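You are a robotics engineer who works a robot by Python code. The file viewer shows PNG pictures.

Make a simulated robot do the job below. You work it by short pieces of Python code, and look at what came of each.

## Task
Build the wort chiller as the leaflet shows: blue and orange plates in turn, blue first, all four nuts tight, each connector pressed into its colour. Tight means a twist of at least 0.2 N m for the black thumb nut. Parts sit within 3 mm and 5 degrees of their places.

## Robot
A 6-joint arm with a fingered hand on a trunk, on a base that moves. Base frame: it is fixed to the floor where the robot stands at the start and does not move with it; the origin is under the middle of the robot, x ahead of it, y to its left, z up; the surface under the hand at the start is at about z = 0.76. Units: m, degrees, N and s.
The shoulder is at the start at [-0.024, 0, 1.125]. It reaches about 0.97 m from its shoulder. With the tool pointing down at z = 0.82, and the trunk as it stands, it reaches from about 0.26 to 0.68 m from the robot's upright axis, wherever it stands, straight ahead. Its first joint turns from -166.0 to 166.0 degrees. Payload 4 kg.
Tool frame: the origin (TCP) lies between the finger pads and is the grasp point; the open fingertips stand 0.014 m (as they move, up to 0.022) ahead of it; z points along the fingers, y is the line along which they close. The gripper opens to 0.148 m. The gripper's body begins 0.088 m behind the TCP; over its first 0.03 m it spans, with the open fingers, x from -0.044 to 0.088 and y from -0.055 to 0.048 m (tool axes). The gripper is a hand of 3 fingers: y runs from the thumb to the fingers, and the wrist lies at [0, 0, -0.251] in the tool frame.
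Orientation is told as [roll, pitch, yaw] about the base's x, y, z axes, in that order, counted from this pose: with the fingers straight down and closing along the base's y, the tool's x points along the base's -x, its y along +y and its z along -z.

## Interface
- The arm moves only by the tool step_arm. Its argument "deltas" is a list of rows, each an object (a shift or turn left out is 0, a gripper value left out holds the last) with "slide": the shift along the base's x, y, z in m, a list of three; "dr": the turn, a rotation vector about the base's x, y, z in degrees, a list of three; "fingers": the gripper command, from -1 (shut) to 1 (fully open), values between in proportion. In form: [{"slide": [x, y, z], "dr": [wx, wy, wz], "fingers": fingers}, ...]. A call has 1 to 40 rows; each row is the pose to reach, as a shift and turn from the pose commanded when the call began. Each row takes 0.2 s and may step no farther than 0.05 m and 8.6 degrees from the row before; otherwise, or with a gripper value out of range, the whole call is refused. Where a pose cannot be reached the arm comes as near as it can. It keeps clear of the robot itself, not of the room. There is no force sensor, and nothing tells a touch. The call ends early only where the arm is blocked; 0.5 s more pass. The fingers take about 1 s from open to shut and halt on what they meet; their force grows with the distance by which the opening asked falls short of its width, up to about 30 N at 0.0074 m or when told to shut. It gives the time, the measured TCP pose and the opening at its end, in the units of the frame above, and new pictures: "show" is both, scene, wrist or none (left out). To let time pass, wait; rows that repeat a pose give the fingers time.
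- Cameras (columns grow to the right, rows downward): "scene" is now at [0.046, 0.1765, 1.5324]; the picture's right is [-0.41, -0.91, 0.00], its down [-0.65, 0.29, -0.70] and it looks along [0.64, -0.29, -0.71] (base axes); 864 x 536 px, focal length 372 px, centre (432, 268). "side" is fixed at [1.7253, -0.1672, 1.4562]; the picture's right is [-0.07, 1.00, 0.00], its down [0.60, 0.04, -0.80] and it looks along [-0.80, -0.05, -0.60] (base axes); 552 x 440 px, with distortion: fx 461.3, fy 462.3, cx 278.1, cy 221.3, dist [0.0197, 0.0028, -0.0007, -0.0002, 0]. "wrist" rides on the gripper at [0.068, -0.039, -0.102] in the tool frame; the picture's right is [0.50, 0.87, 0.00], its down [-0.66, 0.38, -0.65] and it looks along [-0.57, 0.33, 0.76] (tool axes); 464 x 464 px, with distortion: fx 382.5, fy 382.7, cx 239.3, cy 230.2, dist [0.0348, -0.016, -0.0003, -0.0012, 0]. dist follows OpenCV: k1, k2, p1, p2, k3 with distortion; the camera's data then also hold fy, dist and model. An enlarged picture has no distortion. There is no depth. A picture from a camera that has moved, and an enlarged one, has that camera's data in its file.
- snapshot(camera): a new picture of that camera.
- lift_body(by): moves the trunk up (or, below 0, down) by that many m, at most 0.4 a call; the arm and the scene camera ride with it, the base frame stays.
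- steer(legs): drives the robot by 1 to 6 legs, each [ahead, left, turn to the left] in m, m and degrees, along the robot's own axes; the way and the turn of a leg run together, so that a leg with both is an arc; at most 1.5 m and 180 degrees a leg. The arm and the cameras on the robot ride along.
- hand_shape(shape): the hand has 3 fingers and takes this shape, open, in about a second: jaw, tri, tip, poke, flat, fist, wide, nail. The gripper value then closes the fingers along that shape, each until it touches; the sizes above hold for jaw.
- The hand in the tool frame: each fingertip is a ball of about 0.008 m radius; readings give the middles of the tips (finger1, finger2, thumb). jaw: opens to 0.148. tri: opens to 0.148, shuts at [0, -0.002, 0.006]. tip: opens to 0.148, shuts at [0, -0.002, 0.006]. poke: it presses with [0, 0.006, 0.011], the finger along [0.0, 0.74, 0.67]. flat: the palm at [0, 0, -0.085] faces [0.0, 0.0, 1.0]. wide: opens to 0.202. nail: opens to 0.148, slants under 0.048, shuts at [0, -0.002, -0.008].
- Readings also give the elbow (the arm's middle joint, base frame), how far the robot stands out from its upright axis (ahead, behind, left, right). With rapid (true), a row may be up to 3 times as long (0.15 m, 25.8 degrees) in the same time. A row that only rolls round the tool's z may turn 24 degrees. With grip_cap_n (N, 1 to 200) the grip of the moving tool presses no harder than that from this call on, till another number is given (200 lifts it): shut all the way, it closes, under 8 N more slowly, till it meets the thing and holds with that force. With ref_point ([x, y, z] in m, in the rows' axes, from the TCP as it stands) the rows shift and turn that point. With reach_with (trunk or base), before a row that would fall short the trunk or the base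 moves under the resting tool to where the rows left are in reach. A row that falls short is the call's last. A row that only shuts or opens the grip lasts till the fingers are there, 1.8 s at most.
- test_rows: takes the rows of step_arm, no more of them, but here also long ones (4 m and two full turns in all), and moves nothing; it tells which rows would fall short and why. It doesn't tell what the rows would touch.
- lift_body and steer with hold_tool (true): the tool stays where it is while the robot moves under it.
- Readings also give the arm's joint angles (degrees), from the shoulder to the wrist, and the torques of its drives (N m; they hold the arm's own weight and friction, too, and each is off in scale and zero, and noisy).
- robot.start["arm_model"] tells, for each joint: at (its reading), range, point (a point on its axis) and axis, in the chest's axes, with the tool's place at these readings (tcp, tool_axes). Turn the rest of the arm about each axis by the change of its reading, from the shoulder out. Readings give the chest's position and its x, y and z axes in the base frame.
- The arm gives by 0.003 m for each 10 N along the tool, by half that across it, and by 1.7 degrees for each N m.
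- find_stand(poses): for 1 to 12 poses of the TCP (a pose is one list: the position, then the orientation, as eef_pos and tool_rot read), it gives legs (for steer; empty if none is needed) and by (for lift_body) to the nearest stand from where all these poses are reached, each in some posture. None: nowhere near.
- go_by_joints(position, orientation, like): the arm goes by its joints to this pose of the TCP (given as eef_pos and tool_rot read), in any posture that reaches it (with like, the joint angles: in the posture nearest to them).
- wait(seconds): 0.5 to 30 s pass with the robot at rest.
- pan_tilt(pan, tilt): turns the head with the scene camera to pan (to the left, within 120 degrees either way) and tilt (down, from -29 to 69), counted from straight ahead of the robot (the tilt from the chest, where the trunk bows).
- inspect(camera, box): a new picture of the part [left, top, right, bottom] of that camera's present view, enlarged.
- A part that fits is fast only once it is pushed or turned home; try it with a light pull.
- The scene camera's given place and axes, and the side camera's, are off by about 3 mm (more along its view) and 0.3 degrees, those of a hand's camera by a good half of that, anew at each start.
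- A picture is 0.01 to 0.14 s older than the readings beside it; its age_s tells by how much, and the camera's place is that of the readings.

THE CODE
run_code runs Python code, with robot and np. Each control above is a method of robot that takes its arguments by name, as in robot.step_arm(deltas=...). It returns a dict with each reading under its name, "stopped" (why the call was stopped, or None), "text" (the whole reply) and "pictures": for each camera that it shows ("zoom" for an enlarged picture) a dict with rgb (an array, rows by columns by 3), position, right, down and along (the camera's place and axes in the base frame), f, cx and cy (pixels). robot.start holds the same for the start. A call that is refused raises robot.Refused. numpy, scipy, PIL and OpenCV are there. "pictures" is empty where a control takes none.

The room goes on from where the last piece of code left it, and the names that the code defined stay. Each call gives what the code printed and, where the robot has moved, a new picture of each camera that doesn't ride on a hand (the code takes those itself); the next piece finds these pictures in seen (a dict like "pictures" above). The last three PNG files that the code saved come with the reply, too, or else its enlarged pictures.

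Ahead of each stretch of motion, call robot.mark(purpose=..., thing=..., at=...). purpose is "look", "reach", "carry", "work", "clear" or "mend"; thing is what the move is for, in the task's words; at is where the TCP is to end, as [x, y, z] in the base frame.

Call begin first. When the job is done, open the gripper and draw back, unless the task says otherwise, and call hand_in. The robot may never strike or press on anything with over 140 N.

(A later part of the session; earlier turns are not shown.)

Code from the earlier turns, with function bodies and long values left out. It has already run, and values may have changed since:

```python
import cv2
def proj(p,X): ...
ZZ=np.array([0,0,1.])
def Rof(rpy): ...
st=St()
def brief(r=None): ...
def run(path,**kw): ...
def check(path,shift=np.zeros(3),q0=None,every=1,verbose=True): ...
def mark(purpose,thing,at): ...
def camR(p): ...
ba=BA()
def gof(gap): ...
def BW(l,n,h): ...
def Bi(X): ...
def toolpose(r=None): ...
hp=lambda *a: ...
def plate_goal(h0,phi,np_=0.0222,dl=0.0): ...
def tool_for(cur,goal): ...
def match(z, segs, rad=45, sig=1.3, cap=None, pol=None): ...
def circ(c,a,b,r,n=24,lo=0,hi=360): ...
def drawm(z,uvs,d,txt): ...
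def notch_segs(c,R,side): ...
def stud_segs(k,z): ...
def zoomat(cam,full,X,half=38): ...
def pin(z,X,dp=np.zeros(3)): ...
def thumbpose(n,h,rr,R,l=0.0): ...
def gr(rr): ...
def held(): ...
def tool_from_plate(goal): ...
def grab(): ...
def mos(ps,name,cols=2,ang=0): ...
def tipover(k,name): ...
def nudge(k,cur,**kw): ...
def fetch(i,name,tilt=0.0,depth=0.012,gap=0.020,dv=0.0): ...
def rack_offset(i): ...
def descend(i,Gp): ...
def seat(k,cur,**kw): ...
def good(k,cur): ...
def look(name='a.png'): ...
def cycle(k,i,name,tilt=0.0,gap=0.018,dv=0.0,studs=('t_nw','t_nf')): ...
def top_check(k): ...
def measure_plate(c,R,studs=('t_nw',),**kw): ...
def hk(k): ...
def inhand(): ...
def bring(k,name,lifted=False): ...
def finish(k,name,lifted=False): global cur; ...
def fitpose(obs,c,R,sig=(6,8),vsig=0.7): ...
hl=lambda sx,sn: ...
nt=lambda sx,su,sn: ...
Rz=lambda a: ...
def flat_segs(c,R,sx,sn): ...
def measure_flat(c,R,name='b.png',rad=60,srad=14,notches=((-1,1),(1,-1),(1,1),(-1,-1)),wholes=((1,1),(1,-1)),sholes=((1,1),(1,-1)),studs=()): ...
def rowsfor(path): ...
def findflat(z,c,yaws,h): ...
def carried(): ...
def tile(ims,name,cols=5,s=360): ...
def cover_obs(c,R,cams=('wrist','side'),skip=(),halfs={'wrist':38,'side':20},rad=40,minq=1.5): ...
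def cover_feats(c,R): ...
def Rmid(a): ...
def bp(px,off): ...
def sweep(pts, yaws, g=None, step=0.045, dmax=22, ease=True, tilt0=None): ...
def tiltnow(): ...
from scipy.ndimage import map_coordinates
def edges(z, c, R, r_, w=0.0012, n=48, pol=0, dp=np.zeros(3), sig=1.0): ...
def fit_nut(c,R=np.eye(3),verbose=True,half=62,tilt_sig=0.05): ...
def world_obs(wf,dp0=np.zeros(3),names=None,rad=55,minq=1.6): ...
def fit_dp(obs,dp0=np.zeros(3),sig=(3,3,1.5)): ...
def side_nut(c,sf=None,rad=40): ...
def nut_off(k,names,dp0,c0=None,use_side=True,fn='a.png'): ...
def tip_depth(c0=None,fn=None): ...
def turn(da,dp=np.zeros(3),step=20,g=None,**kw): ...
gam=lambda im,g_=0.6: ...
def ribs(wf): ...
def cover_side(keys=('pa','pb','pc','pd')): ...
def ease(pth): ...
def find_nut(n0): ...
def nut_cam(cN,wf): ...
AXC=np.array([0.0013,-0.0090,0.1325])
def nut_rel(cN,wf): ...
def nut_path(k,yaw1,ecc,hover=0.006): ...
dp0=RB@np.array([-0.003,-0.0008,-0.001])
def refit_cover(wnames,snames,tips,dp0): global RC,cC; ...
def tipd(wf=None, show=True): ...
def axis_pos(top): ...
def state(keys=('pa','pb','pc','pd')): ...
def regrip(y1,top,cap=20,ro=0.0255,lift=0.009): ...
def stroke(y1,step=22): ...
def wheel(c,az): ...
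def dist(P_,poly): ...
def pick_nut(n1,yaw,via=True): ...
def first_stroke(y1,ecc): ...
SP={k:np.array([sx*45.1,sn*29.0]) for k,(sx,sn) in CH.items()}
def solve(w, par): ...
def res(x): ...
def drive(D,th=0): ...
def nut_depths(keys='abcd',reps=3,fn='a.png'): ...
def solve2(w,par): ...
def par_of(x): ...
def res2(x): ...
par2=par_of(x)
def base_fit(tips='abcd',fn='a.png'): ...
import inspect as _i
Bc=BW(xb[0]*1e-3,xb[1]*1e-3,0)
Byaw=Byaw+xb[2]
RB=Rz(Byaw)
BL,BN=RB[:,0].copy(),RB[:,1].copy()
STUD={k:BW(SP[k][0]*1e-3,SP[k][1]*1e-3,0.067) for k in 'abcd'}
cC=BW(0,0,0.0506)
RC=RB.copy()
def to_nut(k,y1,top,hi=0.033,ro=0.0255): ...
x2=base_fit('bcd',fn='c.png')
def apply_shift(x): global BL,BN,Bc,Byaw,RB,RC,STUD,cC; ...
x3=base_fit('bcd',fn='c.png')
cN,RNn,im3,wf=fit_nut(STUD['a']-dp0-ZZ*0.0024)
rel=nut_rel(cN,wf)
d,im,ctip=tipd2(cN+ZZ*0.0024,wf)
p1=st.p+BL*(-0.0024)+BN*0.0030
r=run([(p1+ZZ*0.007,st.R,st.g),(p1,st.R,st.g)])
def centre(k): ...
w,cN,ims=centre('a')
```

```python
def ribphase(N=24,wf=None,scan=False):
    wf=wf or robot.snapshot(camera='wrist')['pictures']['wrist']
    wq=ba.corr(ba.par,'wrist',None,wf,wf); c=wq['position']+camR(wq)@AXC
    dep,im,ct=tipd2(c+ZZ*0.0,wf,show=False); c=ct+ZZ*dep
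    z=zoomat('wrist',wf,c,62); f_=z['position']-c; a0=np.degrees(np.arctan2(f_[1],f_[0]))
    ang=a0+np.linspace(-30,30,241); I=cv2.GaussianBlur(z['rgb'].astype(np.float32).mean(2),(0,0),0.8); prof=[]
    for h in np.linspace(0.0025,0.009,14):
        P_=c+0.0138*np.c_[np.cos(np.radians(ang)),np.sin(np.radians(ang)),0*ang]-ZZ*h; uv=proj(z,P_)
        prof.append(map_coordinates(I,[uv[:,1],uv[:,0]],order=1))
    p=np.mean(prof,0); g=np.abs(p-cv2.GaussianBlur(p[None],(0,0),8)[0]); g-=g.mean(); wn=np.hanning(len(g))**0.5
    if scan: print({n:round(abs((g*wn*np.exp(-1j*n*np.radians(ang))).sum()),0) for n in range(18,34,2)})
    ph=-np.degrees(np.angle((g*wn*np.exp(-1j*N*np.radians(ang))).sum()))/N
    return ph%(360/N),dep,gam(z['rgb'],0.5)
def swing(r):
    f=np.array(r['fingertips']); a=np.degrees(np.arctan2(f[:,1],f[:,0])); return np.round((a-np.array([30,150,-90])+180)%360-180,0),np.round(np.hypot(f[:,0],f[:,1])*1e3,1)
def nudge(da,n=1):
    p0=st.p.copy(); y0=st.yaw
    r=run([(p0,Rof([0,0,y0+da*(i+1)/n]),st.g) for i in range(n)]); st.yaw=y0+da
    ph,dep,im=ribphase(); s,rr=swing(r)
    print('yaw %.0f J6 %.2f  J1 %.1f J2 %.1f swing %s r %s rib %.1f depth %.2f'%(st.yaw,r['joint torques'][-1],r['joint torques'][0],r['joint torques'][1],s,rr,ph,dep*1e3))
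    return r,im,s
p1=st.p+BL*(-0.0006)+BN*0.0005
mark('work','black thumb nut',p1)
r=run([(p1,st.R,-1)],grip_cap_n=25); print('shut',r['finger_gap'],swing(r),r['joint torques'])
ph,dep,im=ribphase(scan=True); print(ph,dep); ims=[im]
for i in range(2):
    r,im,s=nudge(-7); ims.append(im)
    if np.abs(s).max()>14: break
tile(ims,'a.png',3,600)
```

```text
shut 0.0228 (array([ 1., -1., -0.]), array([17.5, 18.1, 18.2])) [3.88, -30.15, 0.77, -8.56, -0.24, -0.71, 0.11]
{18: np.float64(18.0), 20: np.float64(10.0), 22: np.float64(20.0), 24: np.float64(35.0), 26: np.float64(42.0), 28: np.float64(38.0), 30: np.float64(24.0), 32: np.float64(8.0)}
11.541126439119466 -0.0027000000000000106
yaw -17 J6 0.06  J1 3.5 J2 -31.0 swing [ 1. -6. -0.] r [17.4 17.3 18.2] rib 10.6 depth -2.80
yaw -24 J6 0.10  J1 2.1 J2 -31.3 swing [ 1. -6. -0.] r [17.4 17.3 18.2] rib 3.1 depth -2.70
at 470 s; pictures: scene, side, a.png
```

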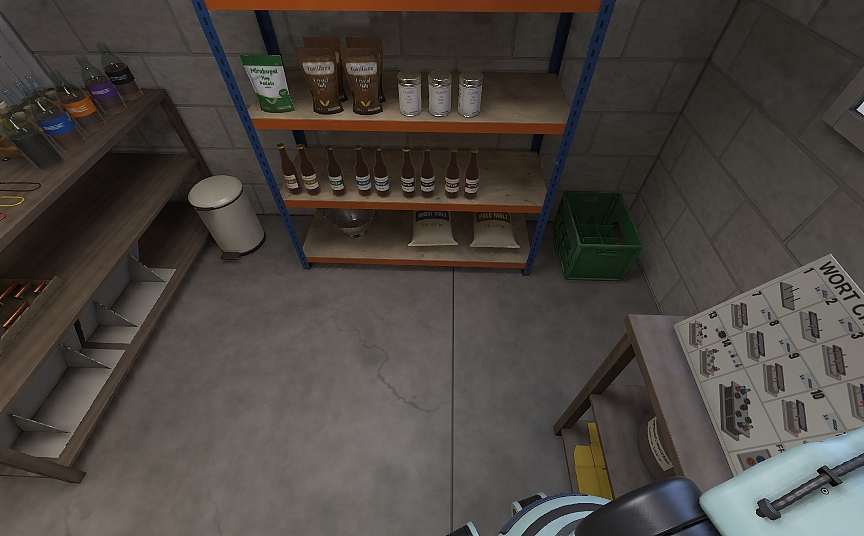

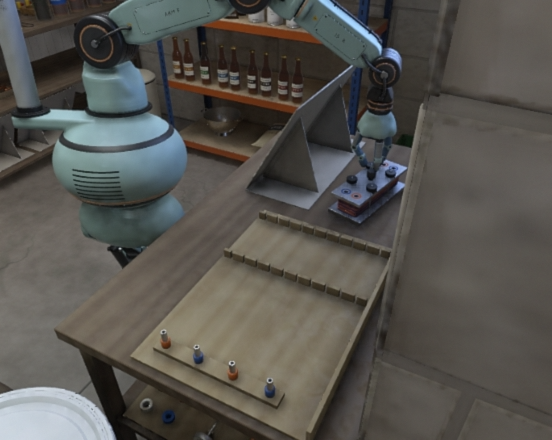

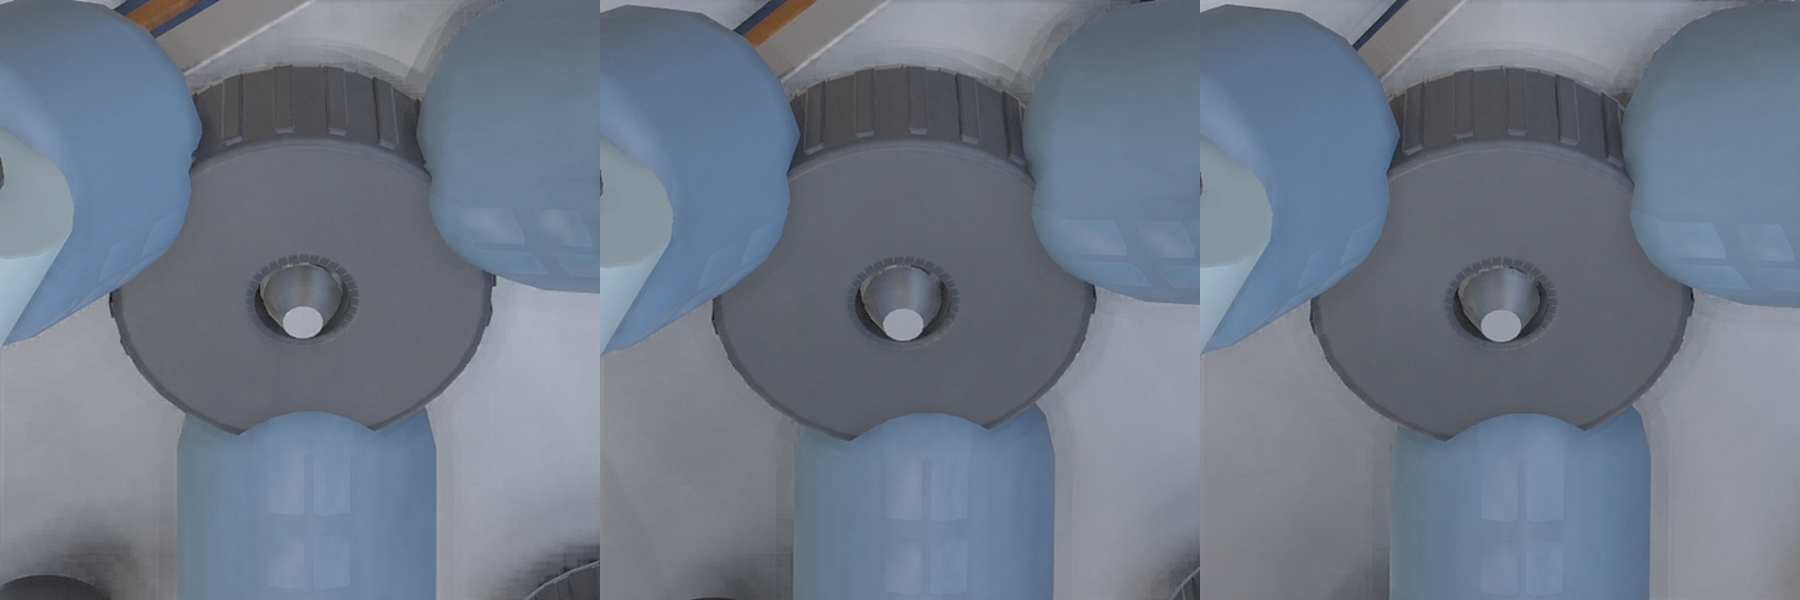

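```python
ims=[]
for i in range(3):
    r,im,s=nudge(-15,2); ims.append(im); print('   pos',np.round((Bi(np.array(r['eef_pos']))-Bi(st.stud))*1e3,1),r['joint torques'])
    if np.abs(s).max()>13 or r['joint torques'][-1]>0.3: break
tile(ims,'a.png',3,600); look('b.png')
```

```text
yaw -39 J6 0.24  J1 0.9 J2 -32.2 swing [-10. -10.   1.] r [16.3 13.4 17.9] rib 0.9 depth -2.70
   pos [2.3 0.8 0.6] [0.95, -32.16, 0.56, -8.87, 1.1, -0.69, 0.24]
yaw -54 J6 0.60  J1 1.2 J2 -32.7 swing [-19. -26.   1.] r [16.2 13.2 17.9] rib 1.8 depth -2.50
   pos [2.7 1.9 0. ] [1.23, -32.68, 0.56, -9.87, 1.5, -1.3, 0.6]
at 471 s; pictures: scene, side, a.png, b.png
```

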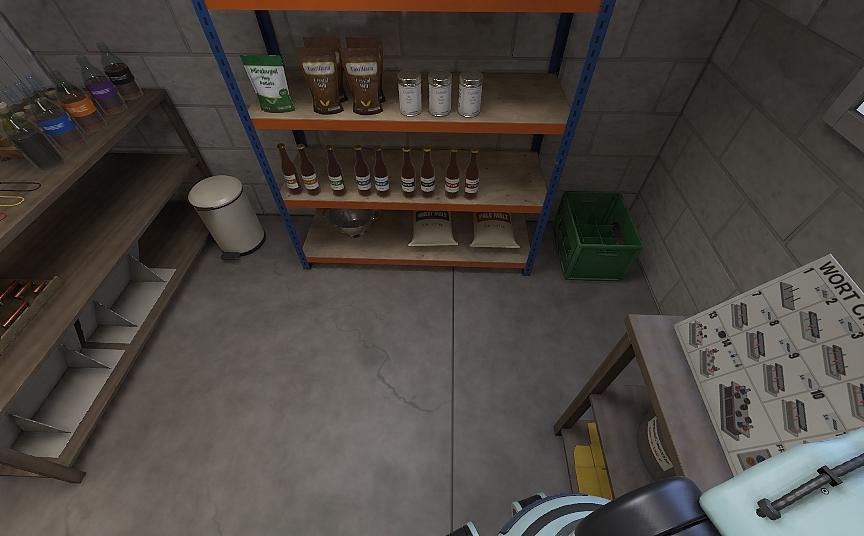

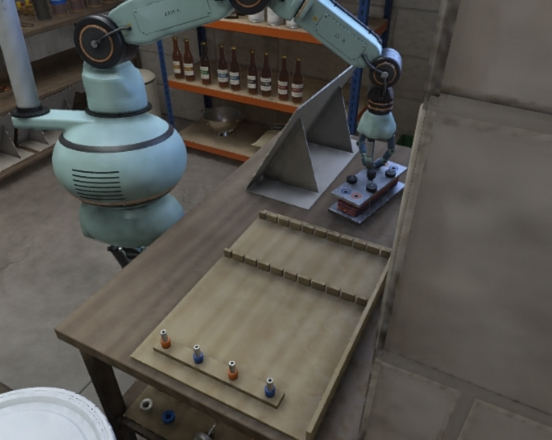

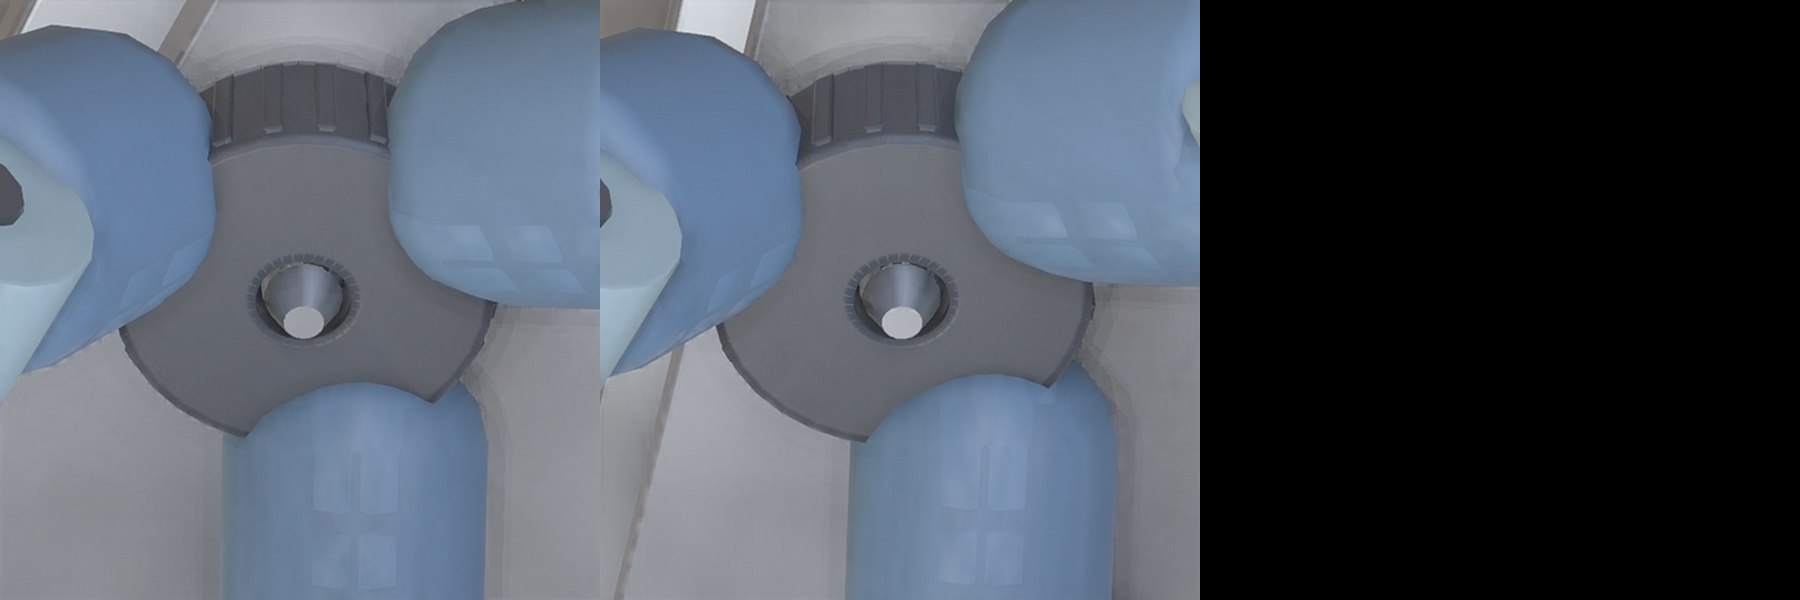

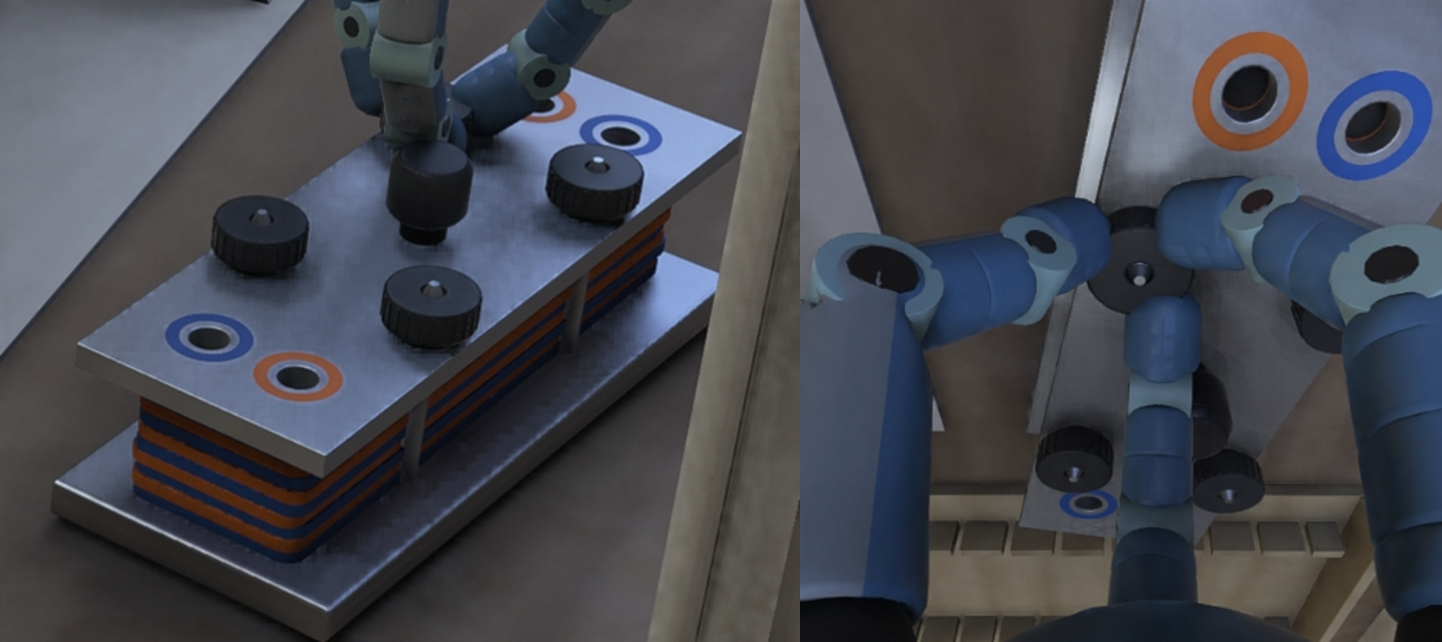

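```python
print(st.r['fingertips'])
wf0=robot.snapshot(camera='wrist')['pictures']['wrist']; ph,dep,im0=ribphase(wf=wf0); print(ph,dep)
mark('clear','black thumb nut',st.p)
r=run([(st.p.copy(),st.R,gr(0.0245))]); print(r['joint torques'],r['fingertips'],np.round((Bi(np.array(r['eef_pos']))-Bi(st.stud))*1e3,1))
for i in range(3):
    ph,dep,im=ribphase(); print(ph,dep)
w,cN,ims=centre('a'); tile([im0,im,ims[1]],'a.png',3,600)
x2=base_fit('bcd',fn='c.png'); nut_depths('bcd',fn='b.png')
```

```text
[[0.0159, 0.0031, 0.004], [-0.0074, 0.0109, 0.0032], [0.0004, -0.0179, 0.0041]]
1.4264858406178629 -0.0025500000000000115
[3.36, -25.08, 0.11, -5.29, -0.17, -0.12, 0.04] [[0.0207, 0.0061, 0.0046], [-0.0133, 0.0147, 0.0034], [-0.0003, -0.0209, 0.0054]] [-0.4  1.   0.9]
1.4672118204851028 -0.0027500000000000102
1.4007622050029351 -0.0027500000000000102
1.4085695446559967 -0.0027500000000000102
nut fit: inliers 35 / 67 normal deg [-3.8  3. ]
nut rel tool axis, world l,n,z [ 1.06  0.71 -3.93]
nut top above tip -2.75 mm
base shift l,n (mm), yaw [-0.11 -0.01 -0.05] [-0.7 -2.6  3.8 -2.1 -0.5  0.1 -0.9  0.3  0.9  1.2 -0.   0.5]
nut top vs tip (relative, absolute) {'b': [-2.33, -2.25], 'c': [-2.5, -2.19], 'd': [-2.39, -2.17]}
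at 473 s; pictures: scene, side, a.png, c.png, b.png
```

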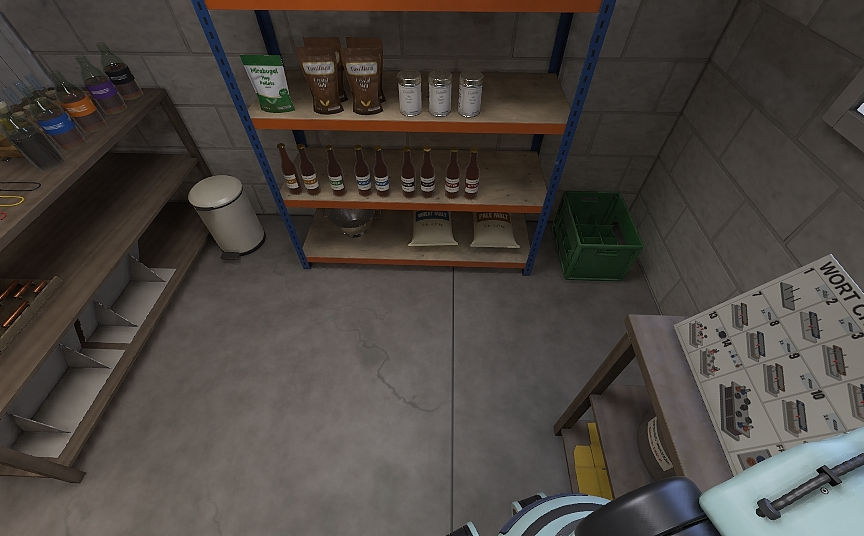

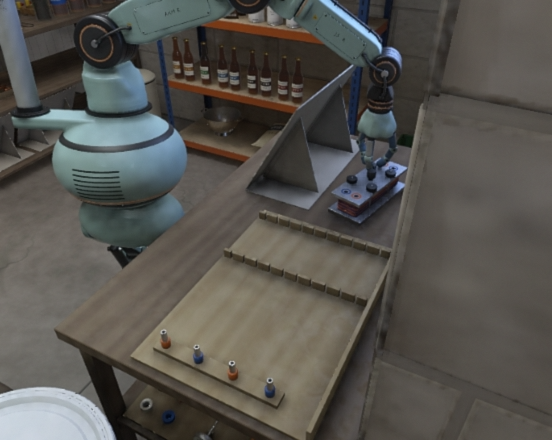

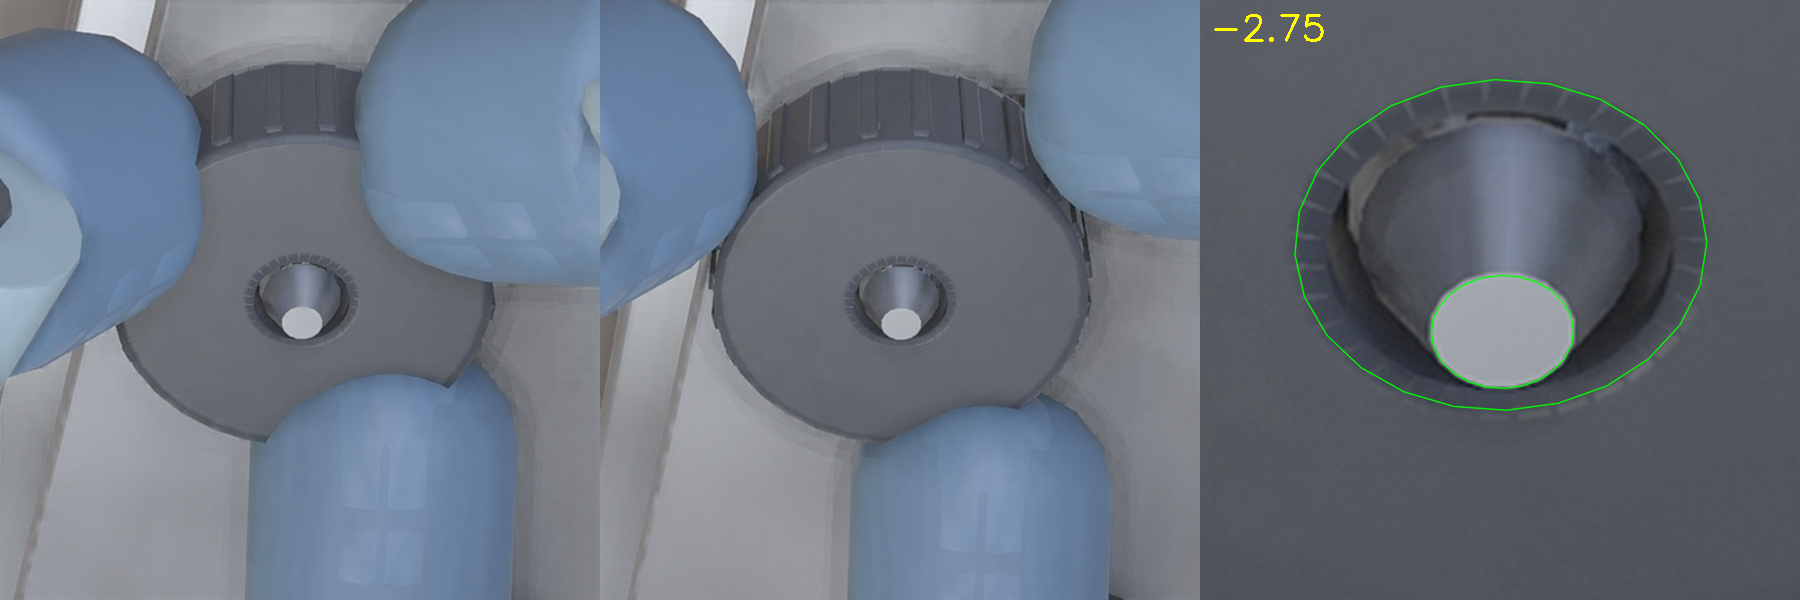

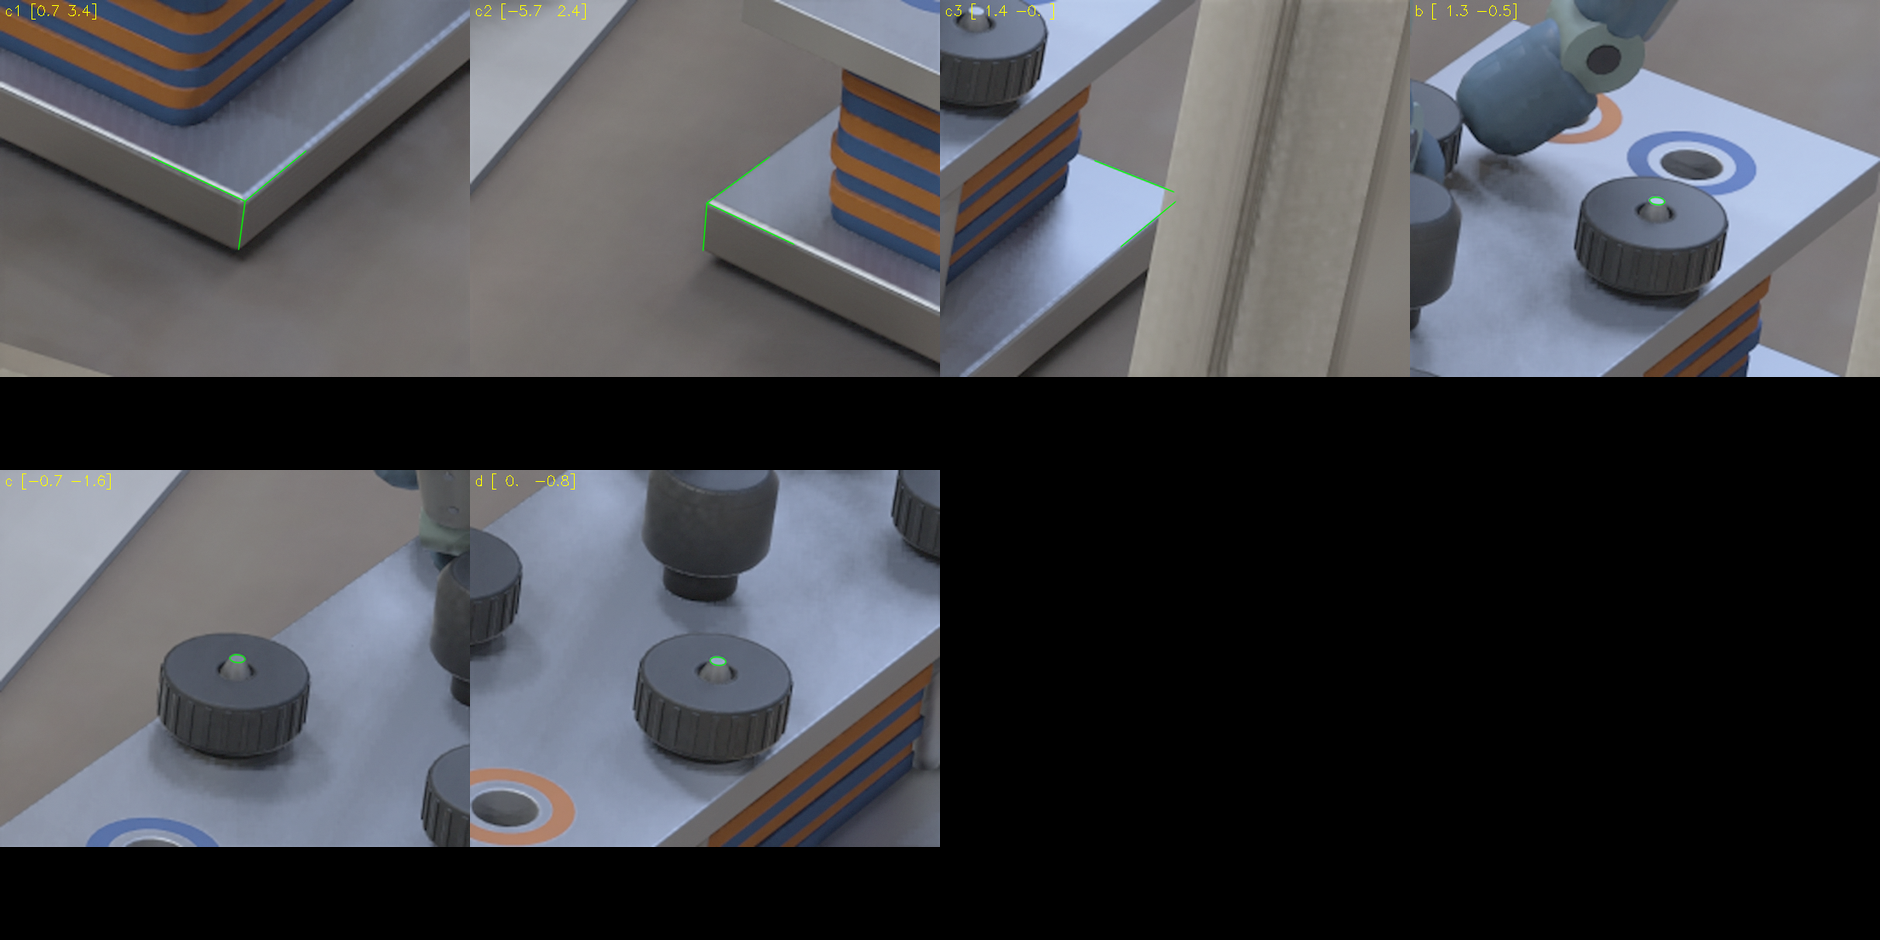

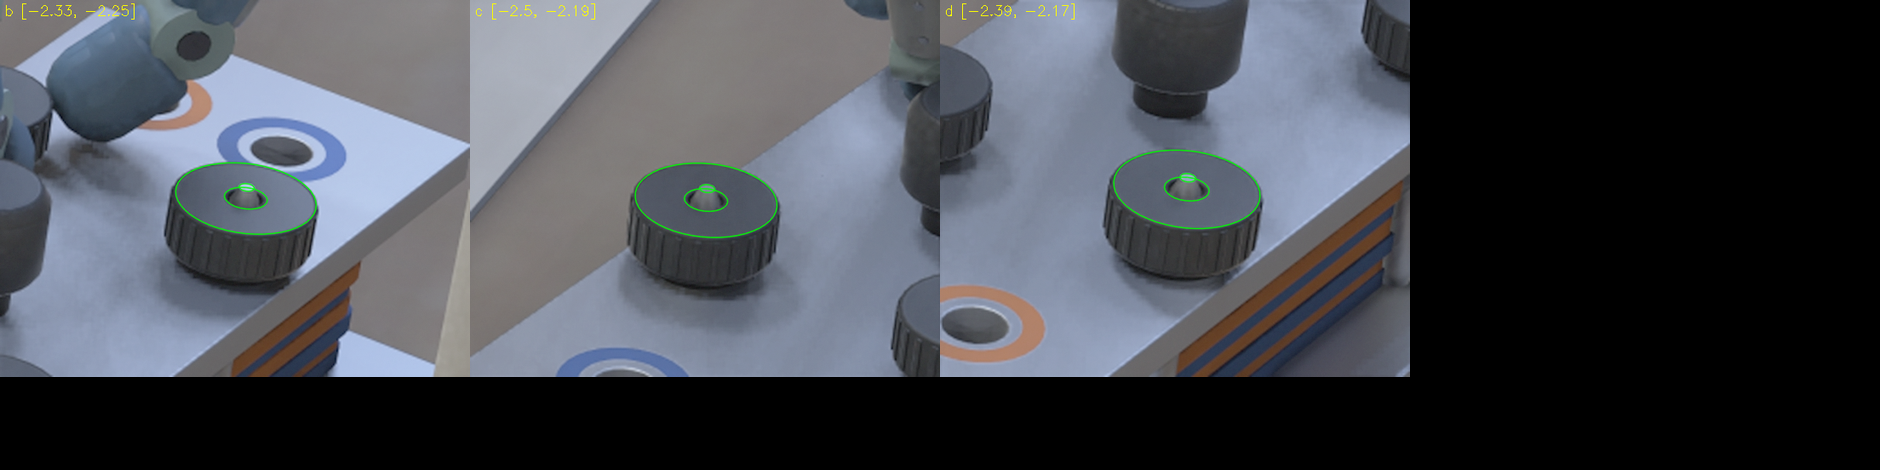

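```python
apply_shift(x2); st.stud=STUD['a']
OFF=np.array([0.0008,0.0005])
def hop(k,y1,top,hi=0.031,ro=0.0255,n=None):
    s0=st.p.copy(); t=STUD[k]; p1=t+BL*OFF[0]+BN*OFF[1]+ZZ*(top+0.0022); y0=st.yaw; zt=t[2]+hi
    a=np.r_[s0[:2],zt]; b=np.r_[p1[:2],zt]; g_=gr(ro)
    pth=[(s0+ZZ*0.001,st.R,g_),(s0+ZZ*0.012,st.R,g_),(a-ZZ*0.004,Rof([0,0,y0]),g_)]
    n=n or max(3,int(np.ceil(abs(y1-y0)/22.0)),int(np.ceil(np.linalg.norm(b-a)/0.022)))
    for i in range(1,n+1):
        u=i/n; s=u*u*(3-2*u); pth.append((a+(b-a)*s,Rof([0,0,y0+(y1-y0)*u]),g_))
    pth+=[(p1+ZZ*0.017,Rof([0,0,y1]),g_),(p1+ZZ*0.006,Rof([0,0,y1]),g_),(p1,Rof([0,0,y1]),g_)]
    return pth,p1
pth,p1=hop('b',-12,-0.0025)
q=check(pth)
print(robot.test_rows(deltas=rowsfor(pth))['text'])
```

```text
0 [0.5919 0.2585 0.8418] [93. 66. 58.  9. 57. 45.] err 0.0000 forearm 0.074 hand 0.094
1 [0.5919 0.2585 0.8528] [93. 65. 58.  9. 58. 45.] err 0.0000 forearm 0.081 hand 0.094
2 [0.5919 0.2585 0.8682] [93. 63. 58.  9. 60. 45.] err 0.0000 forearm 0.092 hand 0.095
3 [0.5961 0.2728 0.8722] [94. 65. 53.  9. 63. 31.] err 0.0000 forearm 0.098 hand 0.109
4 [0.6037 0.2993 0.8722] [95. 71. 40.  8. 69. 17.] err 0.0000 forearm 0.096 hand 0.128
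5 [0.6078 0.3136 0.8722] [96. 76. 31.  8. 74.  3.] err 0.0000 forearm 0.087 hand 0.127
6 [0.6078 0.3136 0.8579] [96. 78. 30.  8. 73.  3.] err 0.0000 forearm 0.076 hand 0.132
7 [0.6078 0.3136 0.8469] [96. 79. 30.  8. 72.  3.] err 0.0000 forearm 0.068 hand 0.137
8 [0.6078 0.3136 0.8409] [96. 79. 30.  8. 72.  3.] err 0.0000 forearm 0.063 hand 0.140
every row is in reach
fingertips at the last pose, as now bent (base frame): [[0.664, 0.06, 0.838], [0.698, 0.061, 0.838], [0.678, 0.029, 0.837]]
at 473 s; pictures: scene, side
```

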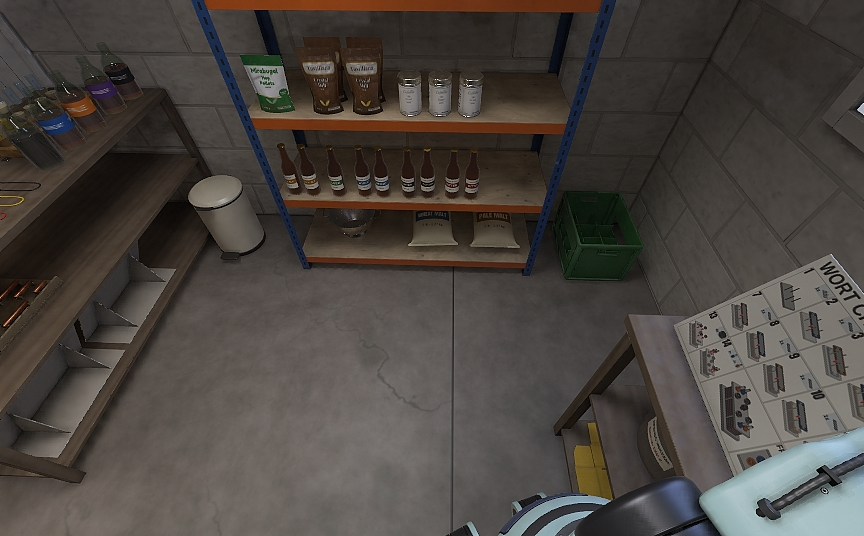

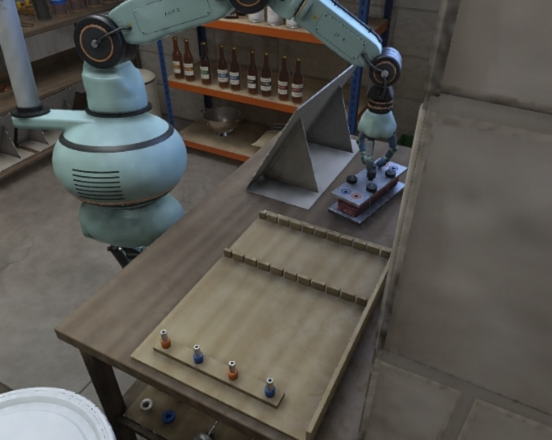

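```python
src=_i.getsource(ribphase).replace("def ribphase(N=24,wf=None,scan=False):","def ribphase(N=24,wf=None,scan=False,c0=None):").replace("c=wq['position']+camR(wq)@AXC","c=wq['position']+camR(wq)@AXC if c0 is None else c0")
exec(src)
pth,p1=hop('b',-12,-0.0025,ro=0.0262)
mark('clear','black thumb nut',pth[1][0])
r=run(pth[:2]); print(r['fingertips'])
ph,dep,im0=ribphase(c0=STUD['a']-dp0); print('a: rib',ph,'depth',dep)
if abs((ph-1.4+7.5)%15-7.5)<2:
    mark('reach','black thumb nut',p1)
    r=run(pth[2:],rapid=True); st.yaw=-12; st.stud=STUD['b']; brief(r); print(r['joint torques'],'pos',np.round((Bi(np.array(r['eef_pos']))-Bi(st.stud))*1e3,1))
    w,cN,ims=centre('b'); tile([im0]+ims,'a.png',4,480)
else: tile([im0],'a.png',1,600)
```

```text
[[0.0229, 0.0127, 0.0057], [-0.0243, 0.0133, 0.0061], [0.0004, -0.0261, 0.0064]]
a: rib 2.5541585008910217 depth -0.002650000000000011
t 476.2 T [0.6095 0.3124 0.8409] rot [0.1, -0.2, -12.1] gap 0.0354 q [95.8, 78.7, 0.0, 30.8, 7.8, 71.3, 2.8] stop None
[3.06, -28.29, 0.53, -6.75, -0.11, 0.03, 0.08] pos [ 2.7 -0.3 -0.3]
nut fit: inliers 45 / 66 normal deg [-1.6  1.1]
nut rel tool axis, world l,n,z [-2.71  0.77 -1.29]
nut top above tip -2.45 mm
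at 476 s; pictures: scene, side, a.png
```

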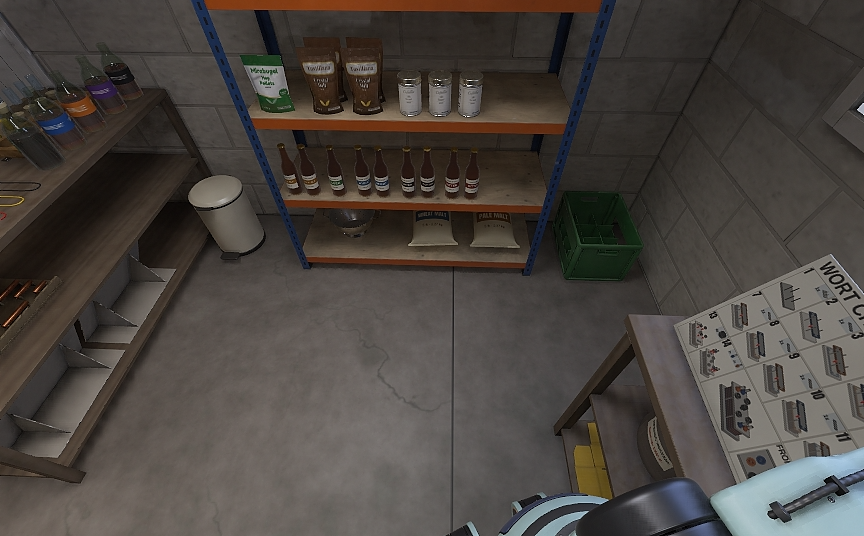

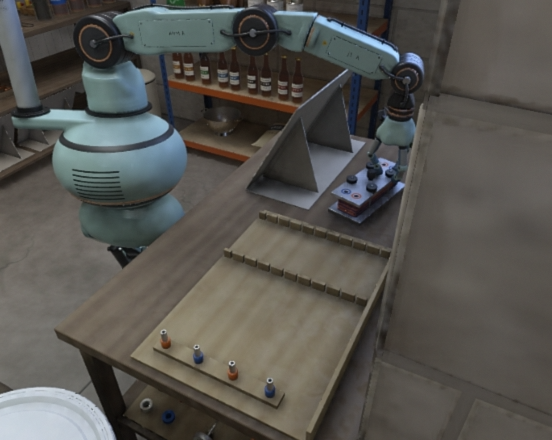

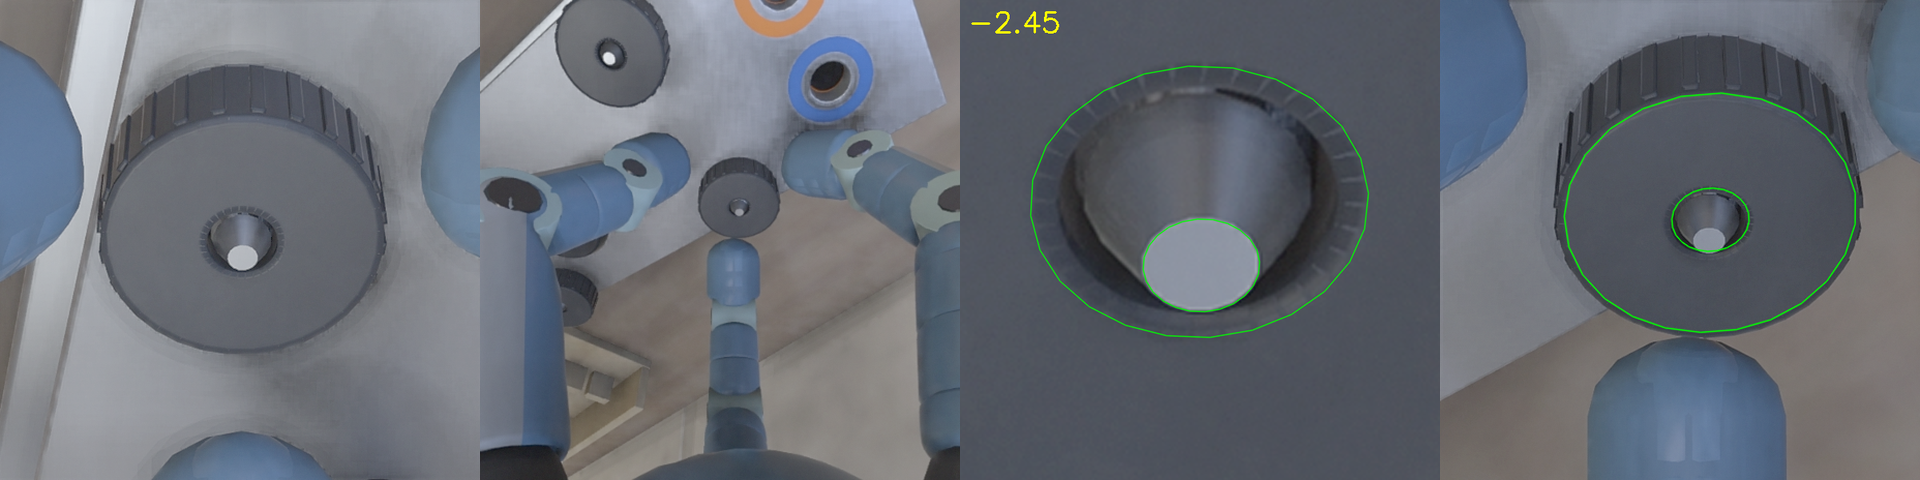

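```python
def tip_off(k):
    wf=robot.snapshot(camera='wrist')['pictures']['wrist']; d,im,ct=tipd2(STUD[k]-dp0,wf,show=False)
    w=RB.T@(toolpose()[1]@nut_rel(ct,wf)); print('tip rel tool axis',np.round(w*1e3,2),'depth %.2f'%(d*1e3)); return w
w=tip_off('b')
p1=st.p+BL*w[0]*0.8+BN*w[1]*0.8+ZZ*0.0005
mark('work','black thumb nut',p1)
r=run([(p1,st.R,st.g),(p1,st.R,-1)],grip_cap_n=25); print('shut',r['finger_gap'],swing(r),r['joint torques'])
ph,dep,im=ribphase(); print(ph,dep); ims=[im]
def tighten(maxsteps=6,first=-18):
    ims=[]; da=first
    for i in range(maxsteps):
        r,im,s=nudge(da,int(np.ceil(abs(da)/8))); ims.append(im); tq=r['joint torques'][-1]
        if tq>0.38 or np.abs(s).max()>22: break
        da=-7 if (tq>0.24 or np.abs(s).max()>9) else -16
    return ims
ims+=tighten(); tile(ims,'a.png',4,450)
```

```text
tip rel tool axis [-2.46  0.89  1.46] depth -2.50
shut 0.0211 (array([-1.,  3.,  2.]), array([17.8, 17.3, 18.5])) [2.69, -32.61, 0.77, -9.81, 0.43, -0.61, 0.09]
11.173024915182665 -0.0024000000000000124
yaw -30 J6 0.24  J1 -0.3 J2 -34.5 swing [-17.  -9.   3.] r [20.3 15.9 17.1] rib 9.3 depth -3.00
yaw -37 J6 0.34  J1 -0.2 J2 -34.3 swing [-12.  -7.   3.] r [18.6 16.4 17.1] rib 0.0 depth -2.80
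yaw -44 J6 0.31  J1 0.4 J2 -34.1 swing [-7. -4.  3.] r [18.6 15.8 17.1] rib 5.7 depth -2.85
yaw -51 J6 0.32  J1 0.2 J2 -33.4 swing [-5.  1.  3.] r [18.8 16.2 17.1] rib 12.9 depth -2.75
yaw -58 J6 0.33  J1 1.7 J2 -34.1 swing [-5. -1.  3.] r [18.8 16.3 17.1] rib 5.7 depth -2.80
yaw -65 J6 0.44  J1 1.9 J2 -34.3 swing [-0.  2.  3.] r [18.2 16.1 17.1] rib 11.1 depth -2.85
at 483 s; pictures: scene, side, a.png
```

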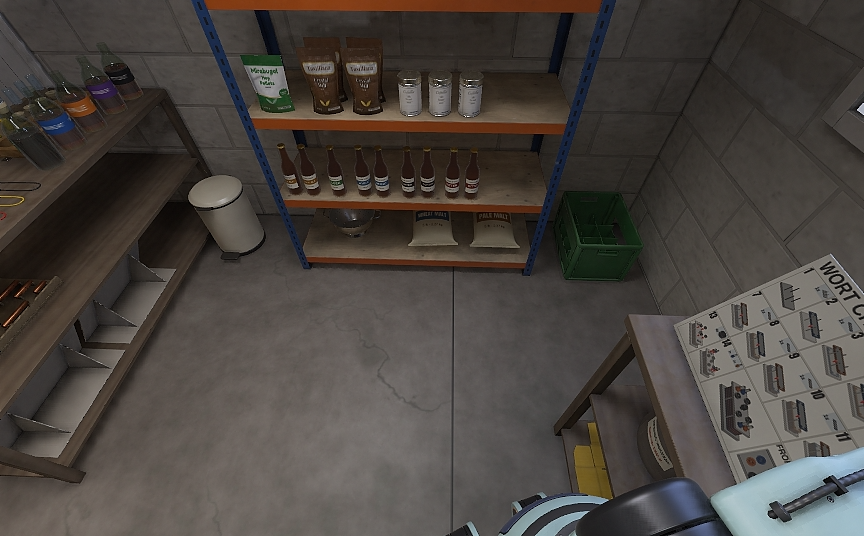

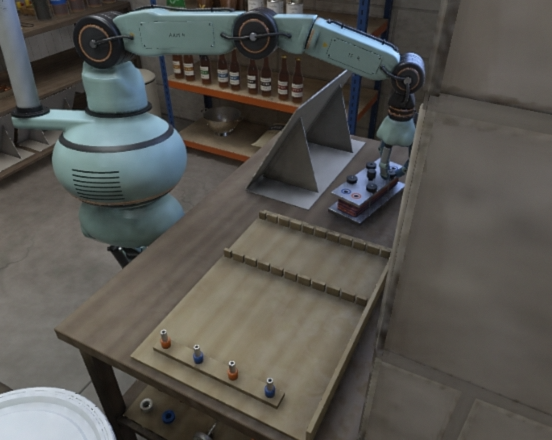

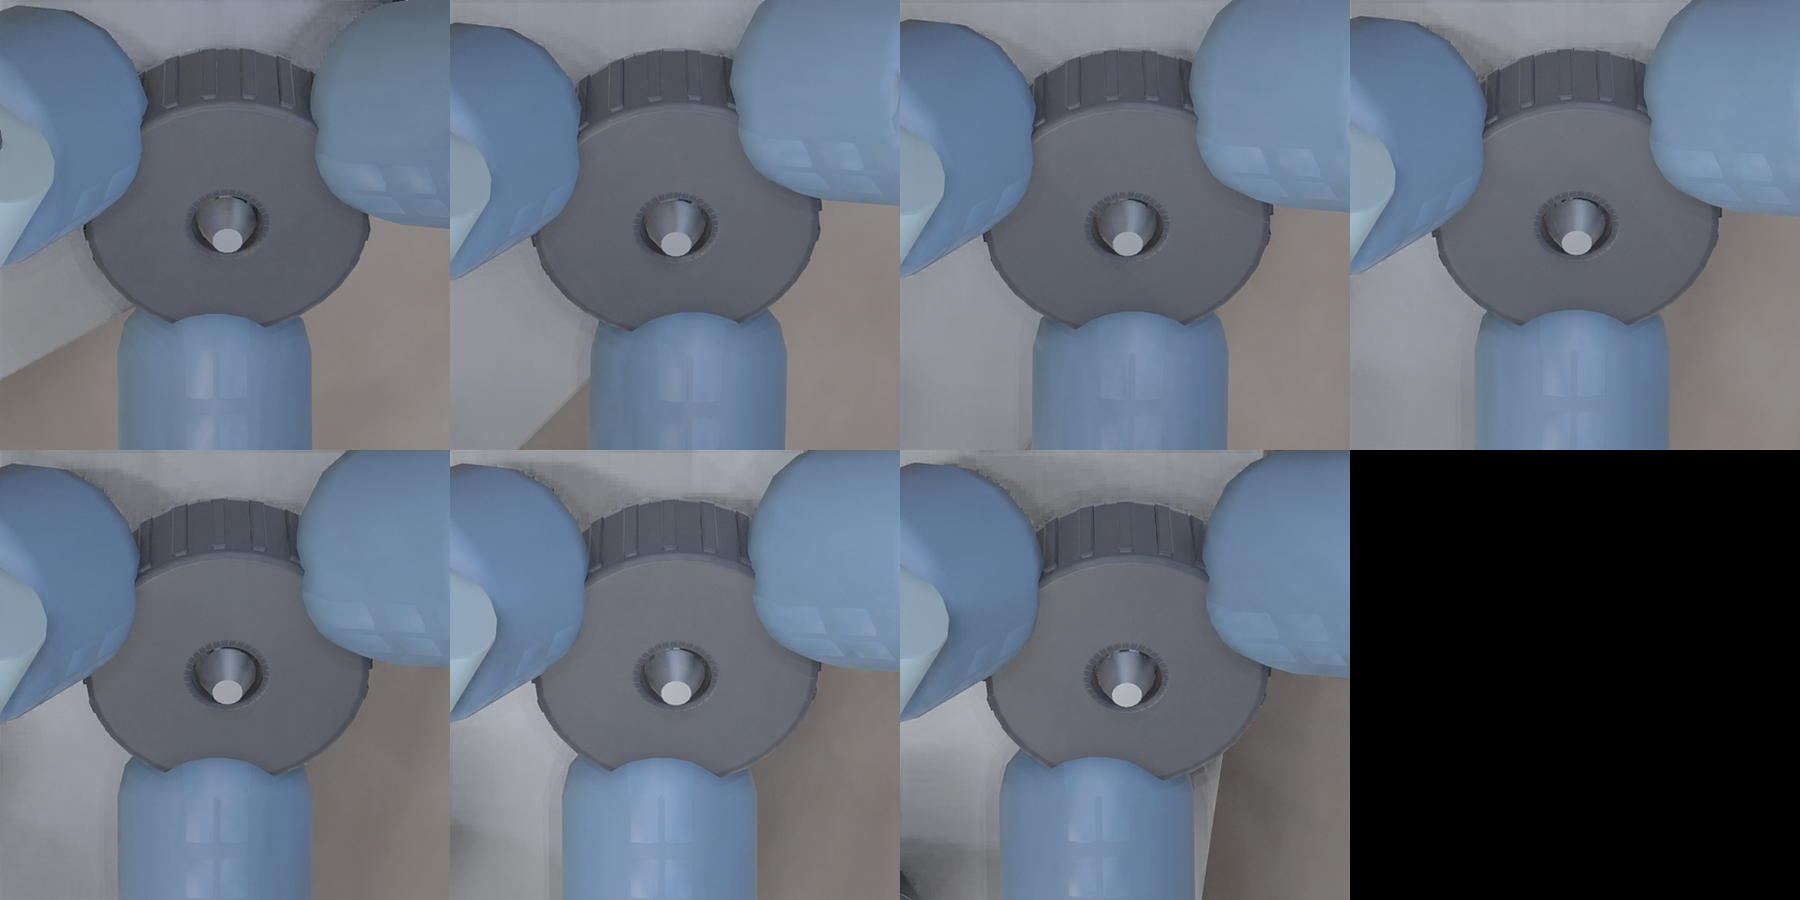

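```python
print(st.r['text']); print(np.round((Bi(np.array(st.r['eef_pos']))-Bi(st.stud))*1e3,1),np.round((Bi(st.p)-Bi(st.stud))*1e3,1))
sf=robot.snapshot(camera='side')['pictures']['side']; z=zoomat('side',sf,STUD['b'],16); z2=zoomat('side',sf,STUD['b']+ZZ*0.08,60)
wf=robot.snapshot(camera='wrist')['pictures']['wrist']
tile([gam(z['rgb']),gam(z2['rgb']),gam(wf['rgb'])],'a.png',3,640)
x2=base_fit('acd',fn='b.png')
```

```text
time: 482.8
eef_pos: [0.6821, 0.0502, 0.8405]
tool_rot: [0.2, -0.4, -64.7]
finger_gap: 0.0211
shape: jaw
fingertips: [[0.0158, 0.009, 0.005], [-0.0142, 0.0075, 0.006], [0.0008, -0.0171, 0.0046]]
joint angles: [95.6, 79.5, 0.0, 29.1, 7.6, 72.4, 55.7]
joint torques: [1.94, -34.28, 0.67, -11.01, 0.9, -1.91, 0.44]
elbow: [0.6307, -0.2818, 1.1603]
joints allow a turn about the tool's z of: [110.0, -220.0]
trunk travel left (down, up): [-0.275, 0.042]
robot x, y, heading: [0.5708, -0.6597, 179.2]
stands out: [0.26, 0.278, 0.355, 0.778]
chest position: [0.6227, -0.6609, 1.13]
chest axes: [[-0.9911, 0.0166, -0.132], [-0.0167, -0.9999, -0.0005], [-0.132, 0.0017, 0.9912]]
head pan, tilt: [-20.0, 50.1]
[ 1.5 -0.3 -0.7] [-1.2  1.2  0.2]
base shift l,n (mm), yaw [-0.   -0.11  0.  ] [-1.4 -3.   3.4 -2.2 -0.9 -0.3 -0.2  0.7  0.5  0.9  0.1  0.6]
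at 483 s; pictures: a.png, b.png
```

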